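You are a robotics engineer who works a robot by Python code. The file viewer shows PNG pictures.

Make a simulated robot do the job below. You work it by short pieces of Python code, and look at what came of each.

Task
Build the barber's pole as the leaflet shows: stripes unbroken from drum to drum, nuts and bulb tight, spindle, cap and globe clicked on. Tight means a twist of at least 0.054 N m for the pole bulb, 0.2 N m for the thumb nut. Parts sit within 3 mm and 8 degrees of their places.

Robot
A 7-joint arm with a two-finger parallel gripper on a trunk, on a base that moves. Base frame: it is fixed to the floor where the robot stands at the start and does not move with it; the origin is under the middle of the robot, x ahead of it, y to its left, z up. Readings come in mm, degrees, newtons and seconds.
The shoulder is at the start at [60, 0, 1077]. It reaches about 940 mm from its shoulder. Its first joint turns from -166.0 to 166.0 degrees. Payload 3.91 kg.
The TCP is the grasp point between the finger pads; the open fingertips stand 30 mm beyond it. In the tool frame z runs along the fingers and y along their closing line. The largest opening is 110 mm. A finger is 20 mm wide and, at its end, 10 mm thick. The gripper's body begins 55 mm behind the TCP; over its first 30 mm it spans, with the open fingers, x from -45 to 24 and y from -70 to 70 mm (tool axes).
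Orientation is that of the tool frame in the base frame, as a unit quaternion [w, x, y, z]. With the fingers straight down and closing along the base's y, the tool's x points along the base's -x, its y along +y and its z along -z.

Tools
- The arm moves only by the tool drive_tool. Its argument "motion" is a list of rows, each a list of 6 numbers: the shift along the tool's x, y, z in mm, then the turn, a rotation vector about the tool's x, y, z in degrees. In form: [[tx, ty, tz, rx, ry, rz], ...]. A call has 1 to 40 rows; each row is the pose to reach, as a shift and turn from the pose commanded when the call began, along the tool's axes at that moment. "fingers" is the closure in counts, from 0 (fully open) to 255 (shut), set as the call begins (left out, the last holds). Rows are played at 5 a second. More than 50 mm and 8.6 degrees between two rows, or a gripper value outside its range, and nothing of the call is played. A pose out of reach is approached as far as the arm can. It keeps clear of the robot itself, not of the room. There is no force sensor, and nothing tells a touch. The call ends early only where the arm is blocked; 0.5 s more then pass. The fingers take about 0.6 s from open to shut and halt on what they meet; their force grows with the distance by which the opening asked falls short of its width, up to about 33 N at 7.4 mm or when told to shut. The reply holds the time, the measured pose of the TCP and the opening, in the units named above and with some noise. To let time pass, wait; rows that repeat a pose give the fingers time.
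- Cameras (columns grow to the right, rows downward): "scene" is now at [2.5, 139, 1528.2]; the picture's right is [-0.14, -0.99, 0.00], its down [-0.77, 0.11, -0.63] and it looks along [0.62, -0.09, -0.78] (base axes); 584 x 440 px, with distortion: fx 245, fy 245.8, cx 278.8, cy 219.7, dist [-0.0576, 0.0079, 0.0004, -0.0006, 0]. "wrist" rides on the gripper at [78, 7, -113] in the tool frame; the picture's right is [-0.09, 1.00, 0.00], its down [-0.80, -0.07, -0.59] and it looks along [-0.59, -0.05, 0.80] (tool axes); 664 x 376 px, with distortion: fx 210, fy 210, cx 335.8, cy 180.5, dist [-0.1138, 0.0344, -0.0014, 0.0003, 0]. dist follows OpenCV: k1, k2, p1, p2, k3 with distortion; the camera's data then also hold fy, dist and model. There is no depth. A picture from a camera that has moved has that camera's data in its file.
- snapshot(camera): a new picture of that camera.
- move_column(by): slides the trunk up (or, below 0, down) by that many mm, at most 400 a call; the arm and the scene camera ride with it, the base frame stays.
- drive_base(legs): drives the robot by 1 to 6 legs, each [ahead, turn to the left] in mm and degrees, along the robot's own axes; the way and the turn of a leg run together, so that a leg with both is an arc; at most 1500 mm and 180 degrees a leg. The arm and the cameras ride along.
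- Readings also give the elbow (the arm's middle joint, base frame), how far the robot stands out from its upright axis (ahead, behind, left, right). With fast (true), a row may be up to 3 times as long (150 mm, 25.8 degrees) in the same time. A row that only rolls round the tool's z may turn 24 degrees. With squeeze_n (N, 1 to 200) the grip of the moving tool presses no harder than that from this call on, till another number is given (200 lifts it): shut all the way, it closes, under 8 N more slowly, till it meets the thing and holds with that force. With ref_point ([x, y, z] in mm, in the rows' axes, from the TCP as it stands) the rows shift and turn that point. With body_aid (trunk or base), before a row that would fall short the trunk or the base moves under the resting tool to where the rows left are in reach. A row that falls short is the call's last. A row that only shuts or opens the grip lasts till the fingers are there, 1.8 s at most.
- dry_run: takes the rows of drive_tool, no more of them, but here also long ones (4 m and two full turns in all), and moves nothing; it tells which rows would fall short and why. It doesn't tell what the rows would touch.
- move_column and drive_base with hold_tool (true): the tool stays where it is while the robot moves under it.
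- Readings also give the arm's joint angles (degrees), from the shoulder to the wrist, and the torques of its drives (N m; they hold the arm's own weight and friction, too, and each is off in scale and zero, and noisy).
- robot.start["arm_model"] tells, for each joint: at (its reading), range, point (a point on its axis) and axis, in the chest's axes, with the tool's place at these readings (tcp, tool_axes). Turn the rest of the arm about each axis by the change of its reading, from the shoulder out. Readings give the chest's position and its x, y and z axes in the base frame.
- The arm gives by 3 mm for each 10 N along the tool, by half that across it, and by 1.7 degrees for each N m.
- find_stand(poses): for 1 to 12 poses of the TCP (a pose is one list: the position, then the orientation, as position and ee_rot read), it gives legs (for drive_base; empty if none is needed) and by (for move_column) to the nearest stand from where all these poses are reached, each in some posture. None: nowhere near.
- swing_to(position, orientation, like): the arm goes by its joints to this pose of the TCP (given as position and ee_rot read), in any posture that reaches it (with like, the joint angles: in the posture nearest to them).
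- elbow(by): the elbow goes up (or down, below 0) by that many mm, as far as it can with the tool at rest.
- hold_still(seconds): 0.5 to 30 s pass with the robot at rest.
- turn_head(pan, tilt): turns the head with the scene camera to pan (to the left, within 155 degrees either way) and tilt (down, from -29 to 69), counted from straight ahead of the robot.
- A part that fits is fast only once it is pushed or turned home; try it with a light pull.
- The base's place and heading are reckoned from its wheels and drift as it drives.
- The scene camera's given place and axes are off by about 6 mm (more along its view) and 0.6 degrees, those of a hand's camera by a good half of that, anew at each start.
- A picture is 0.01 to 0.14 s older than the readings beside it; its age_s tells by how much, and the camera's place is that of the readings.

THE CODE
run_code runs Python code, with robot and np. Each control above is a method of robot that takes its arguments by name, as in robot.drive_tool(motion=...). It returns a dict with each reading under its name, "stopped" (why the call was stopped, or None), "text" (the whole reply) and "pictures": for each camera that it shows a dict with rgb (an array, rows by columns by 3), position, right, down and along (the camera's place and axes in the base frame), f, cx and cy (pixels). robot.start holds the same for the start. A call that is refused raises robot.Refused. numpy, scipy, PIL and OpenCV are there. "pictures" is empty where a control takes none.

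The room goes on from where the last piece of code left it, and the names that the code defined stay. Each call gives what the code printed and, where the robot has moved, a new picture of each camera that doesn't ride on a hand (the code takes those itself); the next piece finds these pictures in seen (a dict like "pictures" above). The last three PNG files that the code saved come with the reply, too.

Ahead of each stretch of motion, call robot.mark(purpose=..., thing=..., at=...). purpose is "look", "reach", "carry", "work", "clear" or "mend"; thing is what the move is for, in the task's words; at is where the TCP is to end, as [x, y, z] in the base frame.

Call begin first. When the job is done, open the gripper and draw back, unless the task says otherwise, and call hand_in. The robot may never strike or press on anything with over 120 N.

Request:
begin()

```text
The code runs in /workdir/runs/start0.
t: 0.0
position: [277.4, -219.5, 1136.0]
ee_rot: [0.0, 0.0, 1.0, 0.0]
grip_width: 110.0
joint angles: [-5.2, -13.3, -43.3, 124.7, -10.0, 65.4, -33.1]
joint torques: [-0.33, -2.4, 2.41, -8.1, -0.06, -0.07, 0.11]
elbow: [-1.1, -32.2, 1452.1]
trunk travel left (down, up): [-522.0, 88.0]
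robot x, y, heading: [-0.5, -0.4, -0.0]
stands out: [333.0, 250.0, 258.0, 289.0]
chest position: [1.3, -0.7, 1077.5]
chest axes: [[1.0, 0.0, 0.0], [0.0, 1.0, 0.0], [0.0, 0.0, 1.0]]
head pan, tilt: [-8.0, 51.0]
at 0 s; pictures: scene
```

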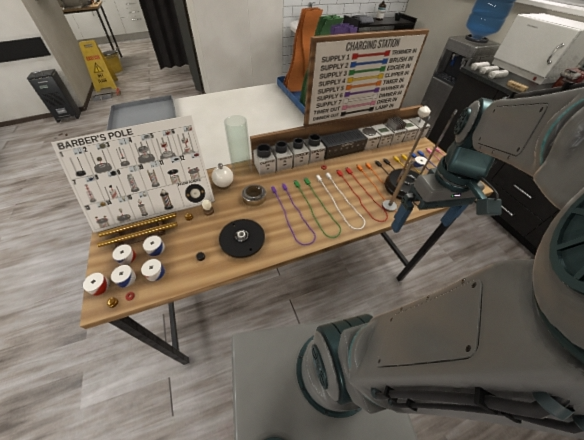

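```python
import numpy as np, cv2, json
from PIL import Image
print(robot.start.keys())
print(robot.start['arm_model'])
r=robot.snapshot(camera='scene'); 
p=r['pictures']['scene']; print({k:v for k,v in p.items() if k!='rgb'})
Image.fromarray(p['rgb']).crop((40,100,300,330)).resize((1300,1150),Image.LANCZOS).save('a.png')
r=robot.snapshot(camera='wrist'); 
p=r['pictures']['wrist']; print({k:v for k,v in p.items() if k!='rgb'})
Image.fromarray(p['rgb']).resize((1328,752),Image.LANCZOS).save('b.png')
print(r['text'])
```

```text
dict_keys(['stopped', 'text', 't', 'position', 'ee_rot', 'grip_width', 'joint angles', 'joint torques', 'elbow', 'trunk travel left (down, up)', 'robot x, y, heading', 'stands out', 'chest position', 'chest axes', 'head pan, tilt', 'pictures', 'arm_model'])
{'at': [-5.23, -13.34, -43.32, 124.73, -10.02, 65.4, -33.09], 'range': [[-164.0, 164.0], [-84.0, 118.0], [-147.0, 147.0], [2.0, 147.0], [-164.0, 164.0], [-115.0, 115.0], [-172.0, 172.0]], 'point': [[60.0, 0.0, -159.9], [60.0, 0.0, 0.1], [33.8, -2.4, 111.0], [1.7, -31.4, 376.2], [96.4, -101.0, 363.4], [277.7, -219.1, 264.3], [277.7, -219.1, 194.3]], 'axis': [[0.0, 0.0, -1.0], [-0.0912, 0.9958, 0.0], [-0.2298, -0.0211, 0.973], [0.5984, 0.7854, 0.1583], [0.7617, -0.4964, -0.4164], [0.546, 0.8378, 0.0001], [0.0, 0.0001, -1.0]], 'slides': [False, False, False, False, False, False, False], 'tcp': [277.7, -219.1, 59.3], 'tool_axes': [[-1.0, 0.0, 0.0], [0.0, 1.0, 0.0001], [0.0, 0.0001, -1.0]]}
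{'position': array([   2.5,  139. , 1528.2]), 'right': array([-0.1384, -0.9904,  0.    ]), 'down': array([-0.7694,  0.1075, -0.6296]), 'along': array([ 0.6236, -0.0872, -0.7769]), 'f': 245.0, 'cx': 278.8, 'cy': 219.7, 'fy': 245.8, 'dist': array([-0.0576,  0.0079,  0.0004, -0.0006,  0.    ]), 'model': 'radial', 'age_s': 0.045}
{'position': array([ 198.9, -212.3, 1249.6]), 'right': array([ 8.760e-02,  9.961e-01, -3.000e-04]), 'down': array([ 0.8008, -0.0703,  0.5948]), 'along': array([ 0.5925, -0.0524, -0.8039]), 'f': 210.0, 'cx': 335.8, 'cy': 180.5, 'fy': 210.0, 'dist': array([-0.1138,  0.0344, -0.0014,  0.0003,  0.    ]), 'model': 'radial', 'age_s': 0.044}
taken
at 0 s; pictures: a.png, b.png
```

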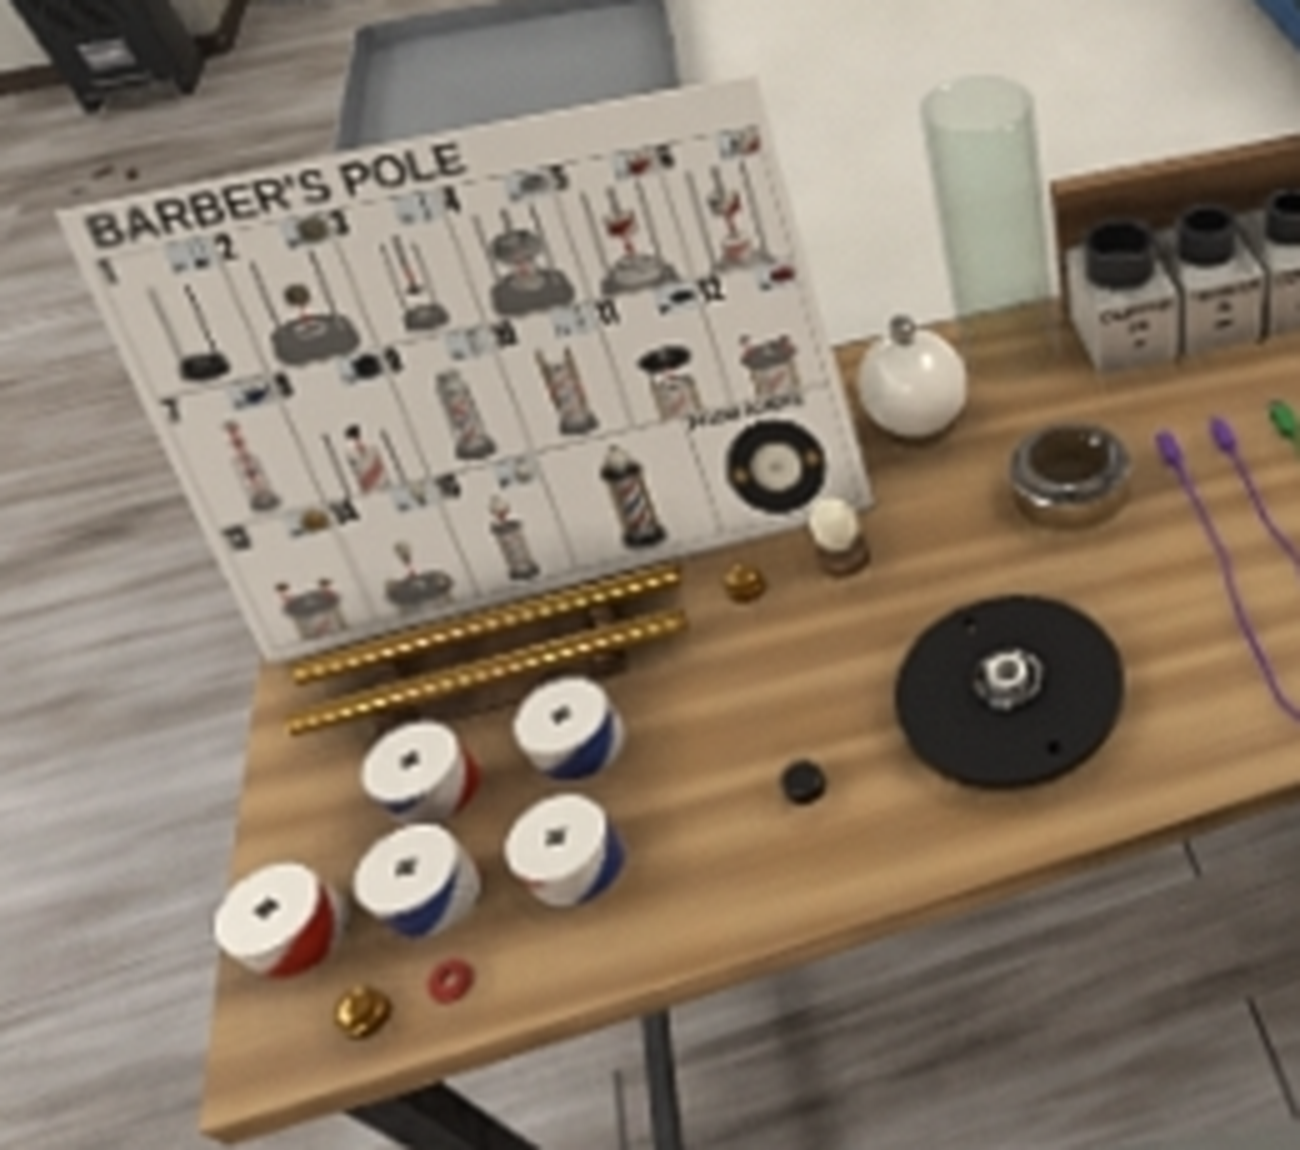

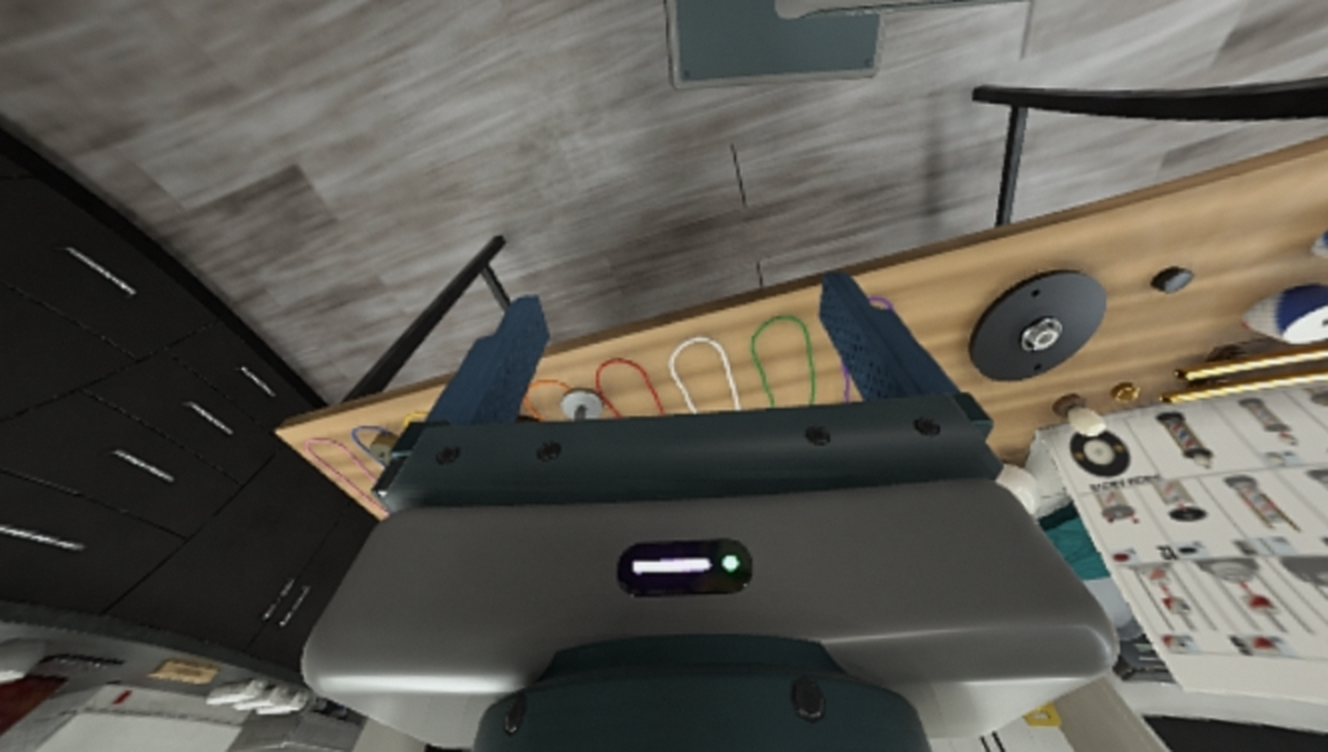

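```python
from scipy.spatial.transform import Rotation as Rot
def snap(cam,n=1):
    ps=[robot.snapshot(camera=cam)['pictures'][cam] for i in range(n)]
    p=dict(ps[-1]); p['rgb']=np.mean([q['rgb'].astype(float) for q in ps],0).round().astype(np.uint8)
    for k in ['position','right','down','along']:
        p[k]=np.mean([q[k] for q in ps],0)
    return p
def Kof(p): return np.array([[p['f'],0,p['cx']],[0,p.get('fy',p['f']),p['cy']],[0,0,1.]])
def Rof(p):
    R=np.array([p['right'],p['down'],p['along']]).T
    u,s,vt=np.linalg.svd(R); return u@vt
def ray(p,uv):
    uv=np.array(uv,float).reshape(-1,1,2)
    n=cv2.undistortPointsIter(uv,Kof(p),np.array(p['dist']),None,None,(3,100,1e-9)).reshape(-1,2)
    d=np.c_[n,np.ones(len(n))]@Rof(p).T
    d/=np.linalg.norm(d,axis=1)[:,None]
    return d[0] if len(d)==1 else d
def onz(p,uv,z):
    d=ray(p,uv); 
    return p['position']+d*((z-p['position'][2])/d[...,2])[...,None]
def proj(p,X):
    X=np.array(X,float).reshape(-1,3); c=(X-p['position'])@Rof(p)
    uv,_=cv2.projectPoints(c,np.zeros(3),np.zeros(3),Kof(p),np.array(p['dist']))
    uv=uv.reshape(-1,2); return uv[0] if len(uv)==1 else uv
def tri(obs):
    A=np.zeros((3,3));b=np.zeros(3)
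    for p,uv in obs:
        d=ray(p,uv);M=np.eye(3)-np.outer(d,d);A+=M;b+=M@p['position']
    X=np.linalg.solve(A,b)
    return X,[np.round(proj(p,X)-uv,1) for p,uv in obs]
def crop(p,box,s,name,grid=True,pts=None,gamma=1.0):
    im=p['rgb'] if isinstance(p,dict) else p
    x0,y0,x1,y1=box
    M=np.array([[s,0,-x0*s],[0,s,-y0*s]],float)
    o=cv2.warpAffine(im,M,(int((x1-x0)*s),int((y1-y0)*s)),flags=cv2.INTER_CUBIC)
    if gamma!=1: o=(255*(o/255.)**gamma).astype(np.uint8)
    if grid:
        st=10 if s>=5 else (20 if s>=3 else 50)
        for x in range(int(np.ceil(x0/st)*st),int(x1),st):
            X=int((x-x0)*s); cv2.line(o,(X,0),(X,8),(255,255,0),1); cv2.putText(o,str(x),(X-12,20),0,0.4,(255,255,0),1)
        for y in range(int(np.ceil(y0/st)*st),int(y1),st):
            Y=int((y-y0)*s); cv2.line(o,(0,Y),(8,Y),(255,255,0),1); cv2.putText(o,str(y),(10,Y+4),0,0.4,(255,255,0),1)
    if pts is not None:
        for u,v in np.array(pts).reshape(-1,2):
            cv2.circle(o,(int(round((u-x0)*s)),int(round((v-y0)*s))),1,(0,255,0),-1)
    if name: Image.fromarray(o).save(name)
    return o
np.set_printoptions(precision=2,suppress=True,linewidth=150)
S0=snap('scene',6); W0=snap('wrist',6)
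crop(S0,(350,80,500,240),7,'a.png')
crop(W0,(440,100,664,300),6,'b.png')
print(tri([(S0,(241.3,233.8)),(W0,(521.5,166.5))]))
print(tri([(S0,(200.5,255.5)),(W0,(587,139.5))]))
print(tri([(S0,(250.5,249.3)),(W0,(518,146.5))]))
```

```text
(array([482.49, 195.99, 870.4 ]), [array([0.2, 1.4]), array([0.2, 2. ])])
(array([429.67, 329.87, 855.15]), [array([0.1, 0.8]), array([0. , 1.1])])
(array([429.27, 170.49, 861.05]), [array([0. , 0.3]), array([0. , 0.4])])
at 0 s; pictures: a.png, b.png
```

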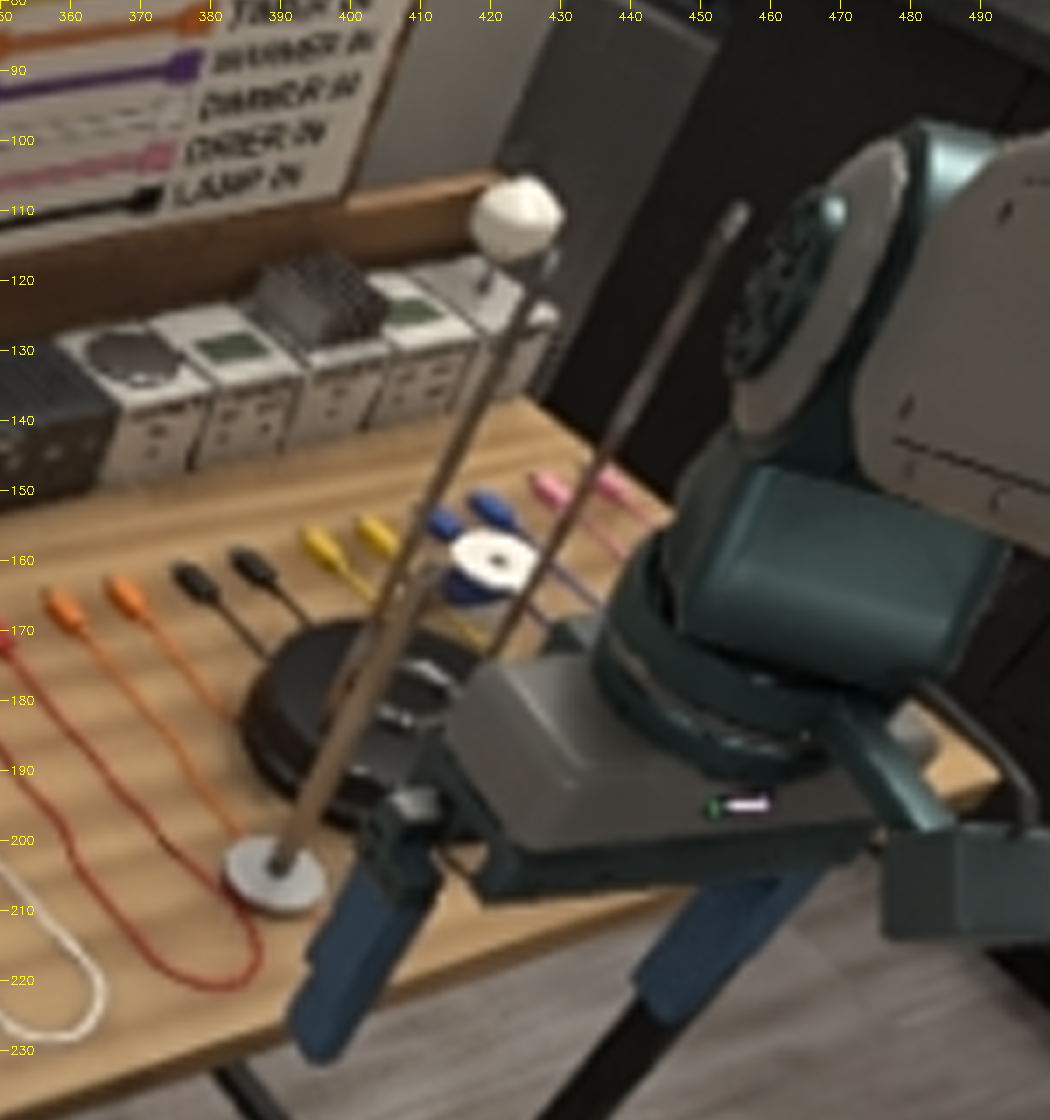

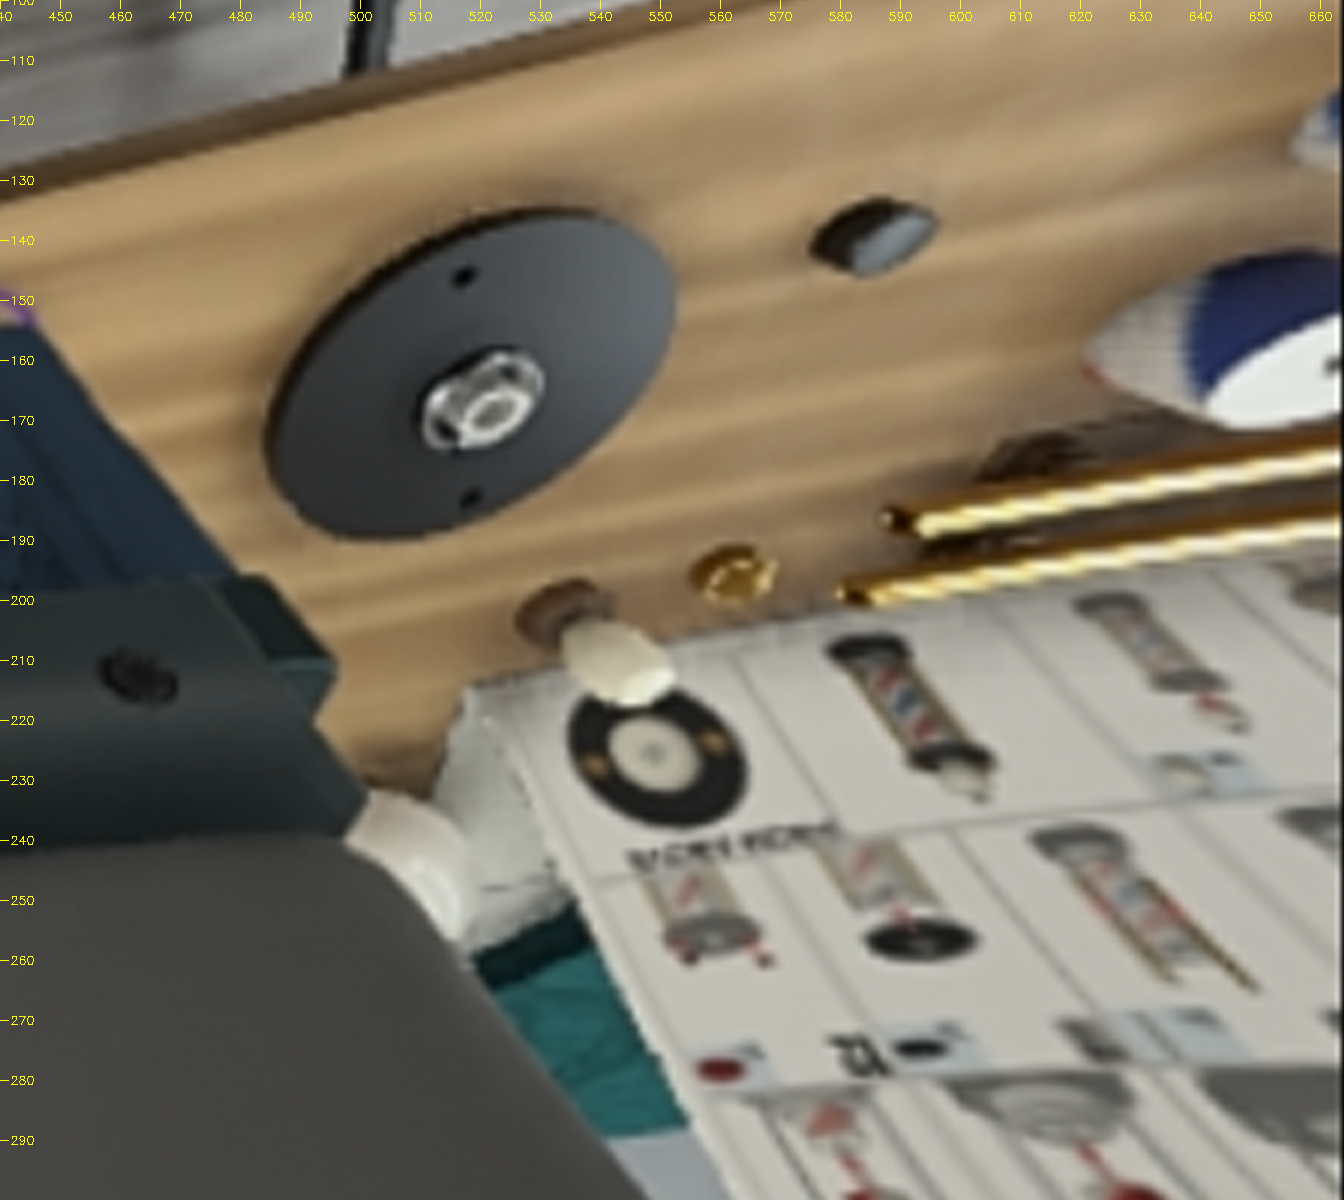

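```python
ZT=850
for n,uv,z in [('table FL',(80.5,325.5),ZT),('table BL',(92,232),ZT),('table FR',(493,190),ZT),('table BR',(425,136),ZT),('leaf BL',(94,232),ZT),('leaf BR',(214,200),ZT),
 ('drumA',(93,281.5),ZT+45),('drumB',(121,273.5),ZT+45),('drumC',(151,267.3),ZT+45),('drumD',(121.7,252),ZT+45),('drumE',(152,243),ZT+45),('drumF',(421,160),ZT+45),
 ('nut1',(112,302),ZT+8),('red washer',(130,296),ZT+3),('nut2',(188.7,216.3),ZT+8),('black nut',(200.5,256),ZT+10),('bulb',(208,211),ZT+5),('globe',(222.5,177),ZT+35),('ring',(254,194),ZT+15),('glass',(241,165),ZT),
 ('spindle',(389.5,205),ZT+5),('base',(406,180),ZT+30),('sleeve1a',(99,235),ZT+20),('sleeve1b',(176,215),ZT+20),('sleeve2a',(98,245),ZT+20),('sleeve2b',(177,224),ZT+20)]:
    print(n,onz(S0,uv,z).round())
for z in [1000,1050,1100,1150]:
    print(z,onz(S0,(51.5,142),z),onz(S0,(191,115.5),z))
crop(S0,(0,0,584,440),2.5,'a.png')
```

```text
table FL [255. 651. 850.]
table BL [583. 724. 850.]
table FR [ 581. -841.  850.]
table BR [ 988. -755.  850.]
leaf BL [582. 716. 850.]
leaf BR [677. 295. 850.]
drumA [361. 623. 895.]
drumB [377. 547. 895.]
drumC [386. 462. 895.]
drumD [452. 563. 895.]
drumE [473. 474. 895.]
drumF [ 751. -579.  895.]
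nut1 [309. 574. 858.]
red washer [324. 529. 853.]
nut2 [601. 382. 858.]
black nut [428. 329. 860.]
bulb [619. 314. 855.]
globe [764. 257. 885.]
ring [672. 141. 865.]
glass [873. 184. 850.]
spindle [ 556. -359.  855.]
base [ 654. -466.  880.]
sleeve1a [549. 677. 870.]
sleeve1b [603. 423. 870.]
sleeve2a [508. 668. 870.]
sleeve2b [561. 415. 870.]
1000 [ 949.02  926.53 1000.  ] [1054.51  376.85 1000.  ]
1050 [ 859.42  851.98 1050.  ] [ 954.93  354.34 1050.  ]
1100 [ 769.82  777.44 1100.  ] [ 855.34  331.82 1100.  ]
1150 [ 680.23  702.89 1150.  ] [ 755.76  309.31 1150.  ]
at 0 s; pictures: a.png
```

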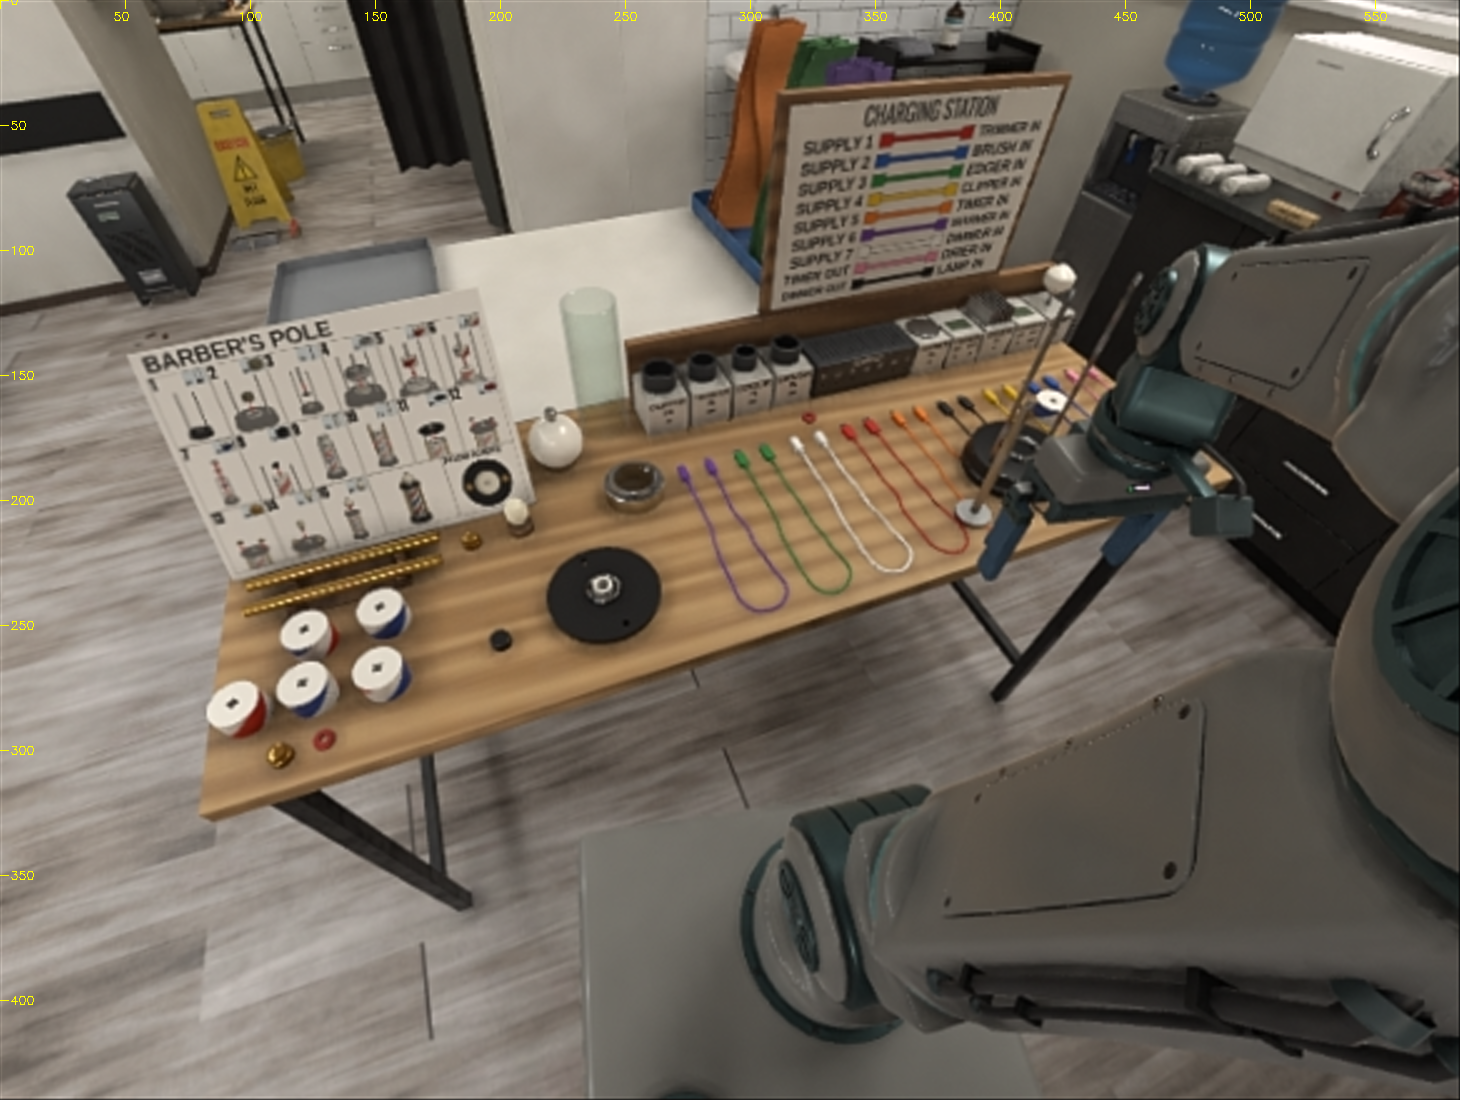

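```python
crop(W0,(300,0,560,130),5,'a.png',gamma=0.8)
crop(S0,(200,280,460,440),5,'b.png',gamma=0.8)
print(tri([(S0,(232.5,337)),(W0,(440,39))]))
down=[0,0,1,0]
def yawq(a): 
    q=(Rot.from_euler('z',a,degrees=True)*Rot.from_quat([0,1,0,0])).as_quat(); return [q[3],q[0],q[1],q[2]]
P=[[361,623,875]+yawq(60),[751,-579,875]+yawq(-30),[654,-466,1350]+yawq(-30),[576,550,870]+yawq(12),[764,257,885]+yawq(12),[309,574,860]+yawq(60)]
try:
    r=robot.find_stand(poses=P); print(r['text'])
except Exception as e: print(e)
```

```text
(array([302.49, 298.05, 155.58]), [array([7.5, 9.7]), array([ 7.2, 11.5])])
legs: None
by: None
at 0 s; pictures: scene, a.png, b.png
```

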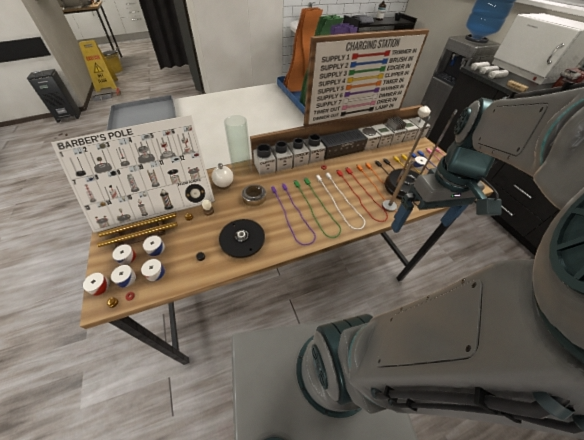

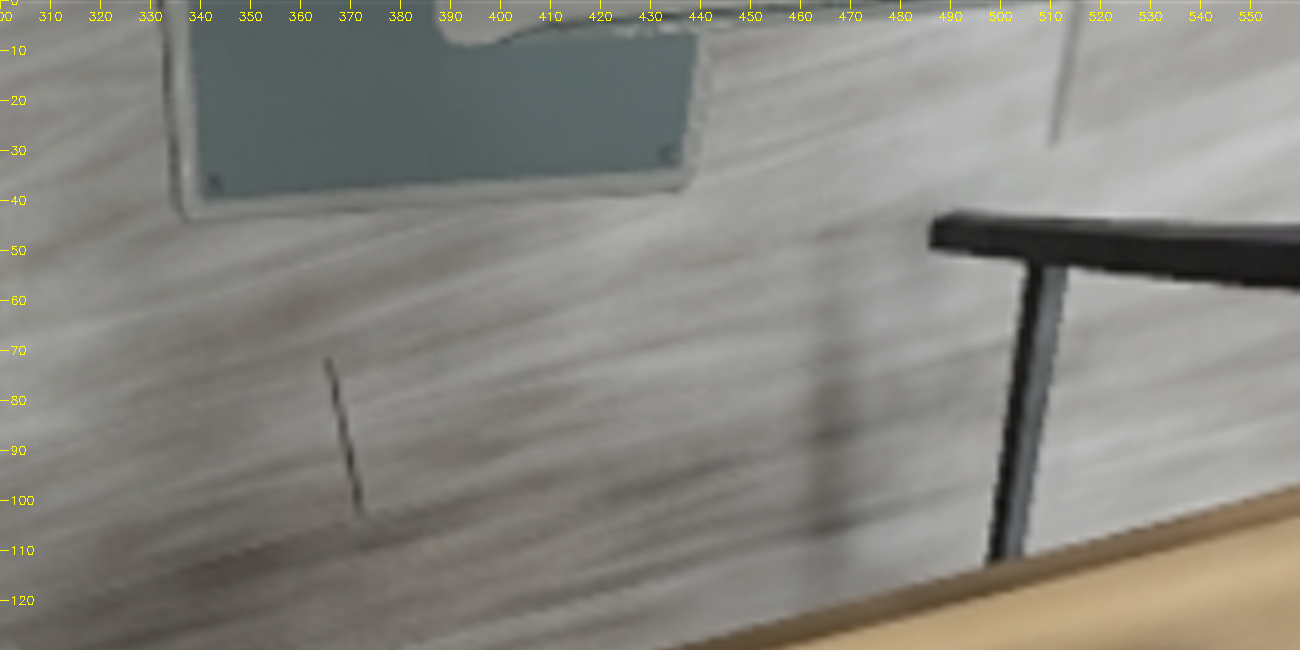

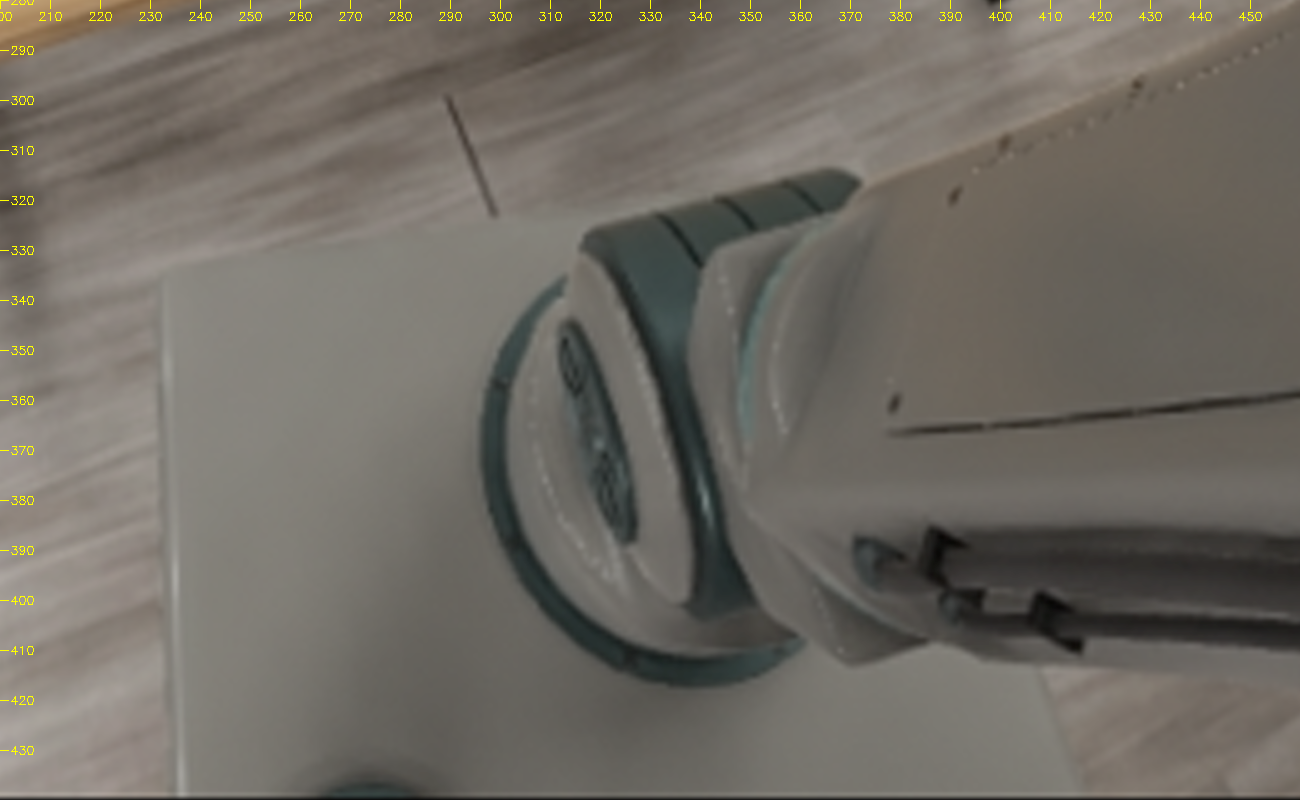

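```python
from scipy.optimize import least_squares
from scipy.spatial.transform import Slerp
print('shelf',onz(S0,(232.5,335),915),onz(S0,(236,438),915),onz(S0,(415,436),915))
print('feet',onz(S0,(187,362),0),onz(S0,(400,280),0))
def leaf(x):
    o=np.array([x[0],x[1],ZT]); a=np.radians(x[2]); l=np.radians(x[3])
    e1=np.array([np.sin(a),-np.cos(a),0]); n=np.array([np.cos(a),np.sin(a),0]); e2=n*np.sin(l)+np.array([0,0,np.cos(l)])
    return o,e1,e2,x[4],x[5]
uvs=np.array([(94,232),(214.3,200.3),(191.3,115.5),(51.3,142)])
def res(x):
    o,e1,e2,w,h=leaf(x); return (proj(S0,[o,o+e1*w,o+e1*w+e2*h,o+e2*h])-uvs).ravel()
s=least_squares(res,[582,716,12,15,430,300]); print(s.x,s.fun); LF=leaf(s.x); print(LF)
def q2R(q): return Rot.from_quat([q[1],q[2],q[3],q[0]]).as_matrix()
def R2q(R):
    q=Rot.from_matrix(R).as_quat(); return [q[3],q[0],q[1],q[2]]
def T_(p,R):
    T=np.eye(4);T[:3,:3]=R;T[:3,3]=p;return T
def Rz(a): return Rot.from_euler('z',a,degrees=True).as_matrix()
def Ry(a): return Rot.from_euler('y',a,degrees=True).as_matrix()
def Rx(a): return Rot.from_euler('x',a,degrees=True).as_matrix()
RD=np.diag([-1.,1,-1])
def ori(yaw,pitch=0,roll=0):
    # pitch: fingers tilted forward from straight down (90 = level); roll about tool z
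    return Rz(yaw)@Ry(-pitch)@RD@Rz(roll)
print(ori(0,90))
AM=robot.start['arm_model']
def fk(q,chest=None,full=False):
    T=np.eye(4); pts=[]
    for i in range(7):
        a=np.array(AM['axis'][i]);a/=np.linalg.norm(a);p=np.array(AM['point'][i])
        pts.append(T[:3,:3]@p+T[:3,3])
        R=Rot.from_rotvec(a*np.radians(q[i]-AM['at'][i])).as_matrix()
        T=T@T_(p-R@p,R)
    T=T@T_(AM['tcp'],np.array(AM['tool_axes']).T)
    if chest is not None:
        T=chest@T; pts=[chest[:3,:3]@p+chest[:3,3] for p in pts]
    return (T,np.array(pts)) if full else T
def chestT(r): return T_(r['chest position'],np.array(r['chest axes']).T)
print(fk(robot.start['joint angles'],chestT(robot.start)))
print(fk([0,0,0,0,0,0,0],None,True))
# nominal hand camera in the tool frame
Tt0=T_(robot.start['position'],q2R(robot.start['ee_rot']))
print(np.linalg.inv(Tt0)@T_(W0['position'],Rof(W0)))
rs=[robot.snapshot(camera='wrist') for i in range(10)]
print(rs[0].keys())
print(np.array([r['pictures']['wrist']['position'] for r in rs]))
print(np.array([r['pictures']['wrist']['along'] for r in rs])*1000)
```

```text
shelf [164.36 226.52 915.  ] [-27.19 225.99 915.  ] [ -77.04 -118.09  915.  ]
feet [294.12 613.49   0.  ] [ 594.36 -776.13    0.  ]
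[584.4  717.59  11.74  29.53 433.99 308.79] [-0.13 -0.47  0.31  0.46 -0.26 -0.51  0.11  0.5 ]
(array([584.4 , 717.59, 850.  ]), array([ 0.2 , -0.98,  0.  ]), array([0.48, 0.1 , 0.87]), np.float64(433.9870145157413), np.float64(308.78831215176757))
[[-0.  0.  1.]
 [ 0.  1.  0.]
 [-1.  0. -0.]]
[[  -1.      0.     -0.    279.15]
 [   0.      1.     -0.   -219.9 ]
 [   0.     -0.     -1.   1136.85]
 [   0.      0.      0.      1.  ]]
(array([[  1.  ,   0.  ,  -0.  ,  59.96],
       [ -0.  ,   1.  ,   0.  ,   0.01],
       [  0.  ,  -0.  ,   1.  , 935.11],
       [  0.  ,   0.  ,   0.  ,   1.  ]]), array([[  60.  ,    0.  , -159.9 ],
       [  60.  ,    0.  ,    0.1 ],
       [  59.99,   -0.  ,  114.08],
       [  97.8 ,   -0.  ,  380.11],
       [  59.99,   -0.02,  492.12],
       [  59.99,    0.02,  730.11],
       [  59.98,    0.02,  800.11]]))
[[  -0.09   -0.8    -0.59   78.5 ]
 [   1.     -0.07   -0.05    7.2 ]
 [   0.     -0.59    0.8  -113.6 ]
 [   0.      0.      0.      1.  ]]
dict_keys(['stopped', 'text', 'taken', 'pictures'])
[[ 198.9 -212.3 1249.6]
 [ 198.9 -212.3 1249.6]
 [ 198.9 -212.3 1249.6]
 [ 198.9 -212.3 1249.6]
 [ 198.9 -212.3 1249.6]
 [ 198.9 -212.3 1249.6]
 [ 198.9 -212.3 1249.6]
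 [ 198.9 -212.3 1249.6]
 [ 198.9 -212.3 1249.6]
 [ 198.9 -212.3 1249.6]]
[[ 592.5  -52.4 -803.9]
 [ 592.5  -52.4 -803.9]
 [ 592.5  -52.4 -803.9]
 [ 592.5  -52.4 -803.9]
 [ 592.5  -52.4 -803.9]
 [ 592.5  -52.4 -803.9]
 [ 592.5  -52.4 -803.9]
 [ 592.5  -52.4 -803.9]
 [ 592.5  -52.4 -803.9]
 [ 592.5  -52.4 -803.9]]
at 0 s; pictures: none, as the robot has not moved
```

```python
CMD=T_(robot.start['position'],RD); LAST=robot.start
CAM0=T_([78.5,7.2,-113.6],(np.linalg.inv(Tt0)@T_(W0['position'],Rof(W0)))[:3,:3])
def meas(r=None):
    r=r or LAST; return T_(r['position'],q2R(r['ee_rot']))
def angd(A,B): return np.degrees(np.linalg.norm(Rot.from_matrix(A[:3,:3].T@B[:3,:3]).as_rotvec()))
def path(wps,step=45,astep=8,start=None,blend=0,ease=True):
    # wps: list of 4x4; returns list of 4x4 poses, corners rounded by blend mm
    P=[CMD if start is None else start]+list(wps)
    dense=[P[0]]
    for A,B in zip(P[:-1],P[1:]):
        c=max(np.linalg.norm(B[:3,3]-A[:3,3])/step,angd(A,B)/astep,1e-3)
        n=max(int(np.ceil(c*20)),1); rv=Rot.from_matrix(A[:3,:3].T@B[:3,:3]).as_rotvec()
        for k in range(1,n+1):
            t=k/n; dense.append(T_(A[:3,3]*(1-t)+B[:3,3]*t,A[:3,:3]@Rot.from_rotvec(rv*t).as_matrix()))
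    if blend>0 and len(P)>2:
        w=int(blend/step*20); X=np.array([d[:3,3] for d in dense]); N=len(X); Y=X.copy()
        for i in range(N):
            k=min(w,i,N-1-i); Y[i]=X[i-k:i+k+1].mean(0)
        dense=[T_(y,d[:3,:3]) for y,d in zip(Y,dense)]
    c=np.r_[0,np.cumsum([max(np.linalg.norm(B[:3,3]-A[:3,3])/step,angd(A,B)/astep) for A,B in zip(dense[:-1],dense[1:])])]
    L=c[-1]
    if L<1e-6: return [P[-1]]
    if ease and L>2.5:
        n=int(np.ceil(L+1.2)); w=np.ones(n); w[0]=.5; w[-1]=.3
    else:
        n=int(np.ceil(L-1e-6)); w=np.ones(n)
    s=np.cumsum(w)/w.sum()*L
    out=[]
    for v in s:
        i=min(max(np.searchsorted(c,v),1),len(c)-1); t=np.clip((v-c[i-1])/max(c[i]-c[i-1],1e-9),0,1); A,B=dense[i-1],dense[i]
        rv=Rot.from_matrix(A[:3,:3].T@B[:3,:3]).as_rotvec()
        out.append(T_(A[:3,3]*(1-t)+B[:3,3]*t,A[:3,:3]@Rot.from_rotvec(rv*t).as_matrix()))
    out[-1]=P[-1]
    return out
def torows(Ts,base=None):
    Bi=np.linalg.inv(CMD if base is None else base); rows=[]
    for T in Ts:
        D=Bi@T; rows.append([float(v) for v in np.r_[D[:3,3],np.degrees(Rot.from_matrix(D[:3,:3]).as_rotvec())]])
    return rows
LOG=[]
def report(r):
    M=meas(r); d=M[:3,3]-CMD[:3,3]; a=np.degrees(Rot.from_matrix(M[:3,:3]@CMD[:3,:3].T).as_rotvec())
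    print('t',r['t'],'pos',np.array(r['position']),'err',d,'aerr',a,'grip',r['grip_width'],'stopped',r['stopped'])
    print('  q',r['joint angles'],'tau',r['joint torques'],'chest',r['chest position'],'elbow',r['elbow'])
def play(Ts,quiet=False,**kw):
    global CMD,LAST
    for i in range(0,len(Ts),40):
        part=Ts[i:i+40]
        r=robot.drive_tool(motion=torows(part),**kw); CMD=part[-1].copy(); LAST=r; LOG.append((CMD.copy(),{k:v for k,v in r.items() if k!='pictures'}))
        if r['stopped']:
            print('STOPPED',r['text']); break
    if not quiet: report(r)
    return r
def go(wps,step=45,astep=8,blend=0,ease=True,**kw):
    if isinstance(wps,np.ndarray): wps=[wps]
    return play(path(wps,step,astep,None,blend,ease),**kw)
def dry(wps,**kw):
    if isinstance(wps,np.ndarray): wps=[wps]
    Ts=path(wps,**kw)
    if len(Ts)>40: Ts=[Ts[int(i)] for i in np.linspace(0,len(Ts)-1,40)]
    r=robot.dry_run(motion=torows(Ts)); print(r['text']); return r
def camto(pos,R): return T_(np.array(pos)-R@CAM0[:3,3],R)
o,e1,e2,lw,lh=LF; ln=np.cross(e2,e1); print(ln)
R=ori(11.7,43); T1=camto(o+e1*217+e2*195-ln*225,R); print(T1)
dry(T1)
```

```text
[ 0.85  0.18 -0.49]
[[  -0.72   -0.2     0.67  664.52]
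 [  -0.15    0.98    0.14  505.16]
 [  -0.68    0.     -0.73 1101.03]
 [   0.      0.      0.      1.  ]]
every row is in reach
at 0 s; pictures: scene
```

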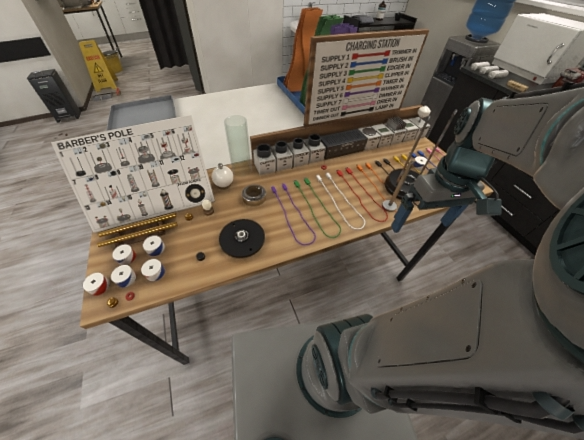

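```python
robot.mark(purpose='look',thing='leaflet',at=T1[:3,3].tolist())
r=go(T1)
W1=snap('wrist',8); S1=snap('scene',8)
def rect(p,o,e1,e2,x0,x1,y0,y1,s,name=None):
    X,Y=np.meshgrid(np.arange(x0,x1,1/s),np.arange(y1,y0,-1/s))
    P=o+X[...,None]*e1+Y[...,None]*e2
    c=(P-p['position'])@Rof(p); x=c[...,0]/c[...,2]; y=c[...,1]/c[...,2]; k1,k2,p1,p2,k3=p['dist']; r2=x*x+y*y; f=1+k1*r2+k2*r2**2
    u=(x*f+2*p1*x*y+p2*(r2+2*x*x))*p['f']+p['cx']; v=(y*f+p1*(r2+2*y*y)+2*p2*x*y)*p['fy']+p['cy']
    u[c[...,2]<1]=-10
    im=cv2.remap(p['rgb'],u.astype(np.float32),v.astype(np.float32),cv2.INTER_CUBIC)
    if name: Image.fromarray(im).save(name)
    return im
rect(W1,o,e1,e2,-10,445,60,320,3.5,'a.png')
crop(S1,(340,80,510,240),7,'b.png')
```

```text
t 4.6 pos [ 665.4  505.8 1101.7] err [0.88 0.64 0.67] aerr [ 0.07  0.35 -0.07] grip 110.0 stopped None
  q [-47.3, 51.0, -4.2, 50.8, -27.7, 44.7, 48.2] tau [-0.22, -26.97, -0.15, -8.99, -0.53, -0.69, 0.17] chest [1.2, -0.4, 1077.6] elbow [279.3, 231.9, 1286.2]
at 5 s; pictures: scene, a.png, b.png
```

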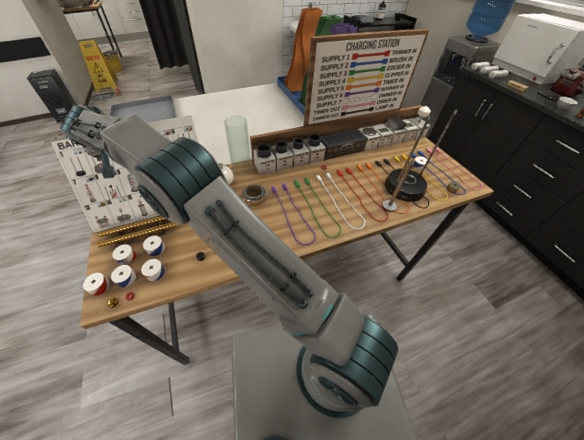

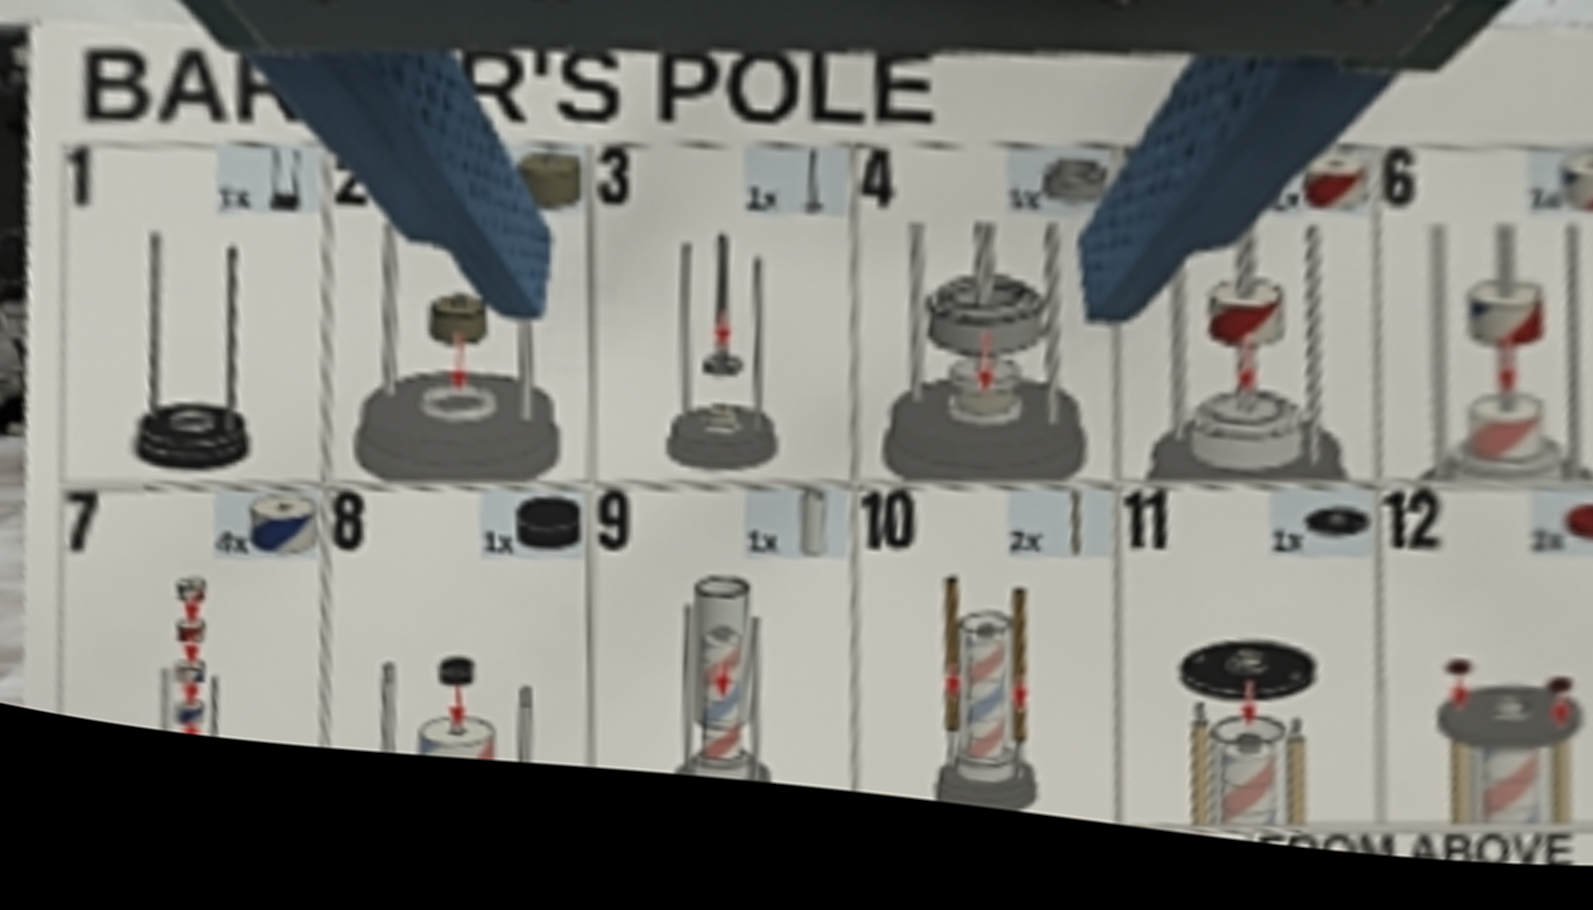

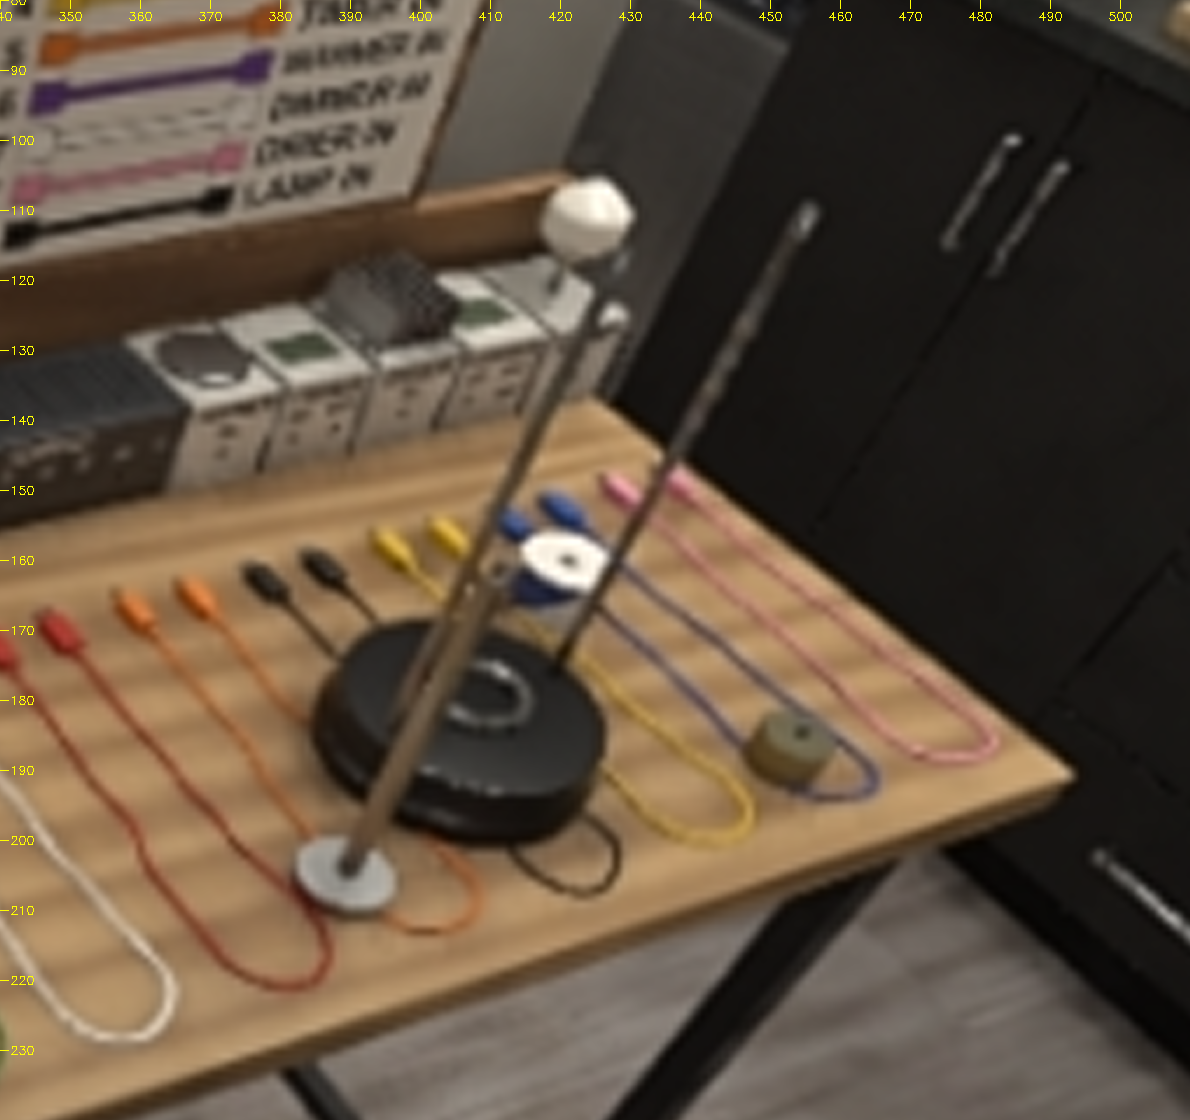

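```python
crop(W1,(0,0,664,376),2.2,'a.png')
rect(W1,o,e1,e2,225,485,60,290,5.5,'b.png')
```

```text
at 5 s; pictures: a.png, b.png
```

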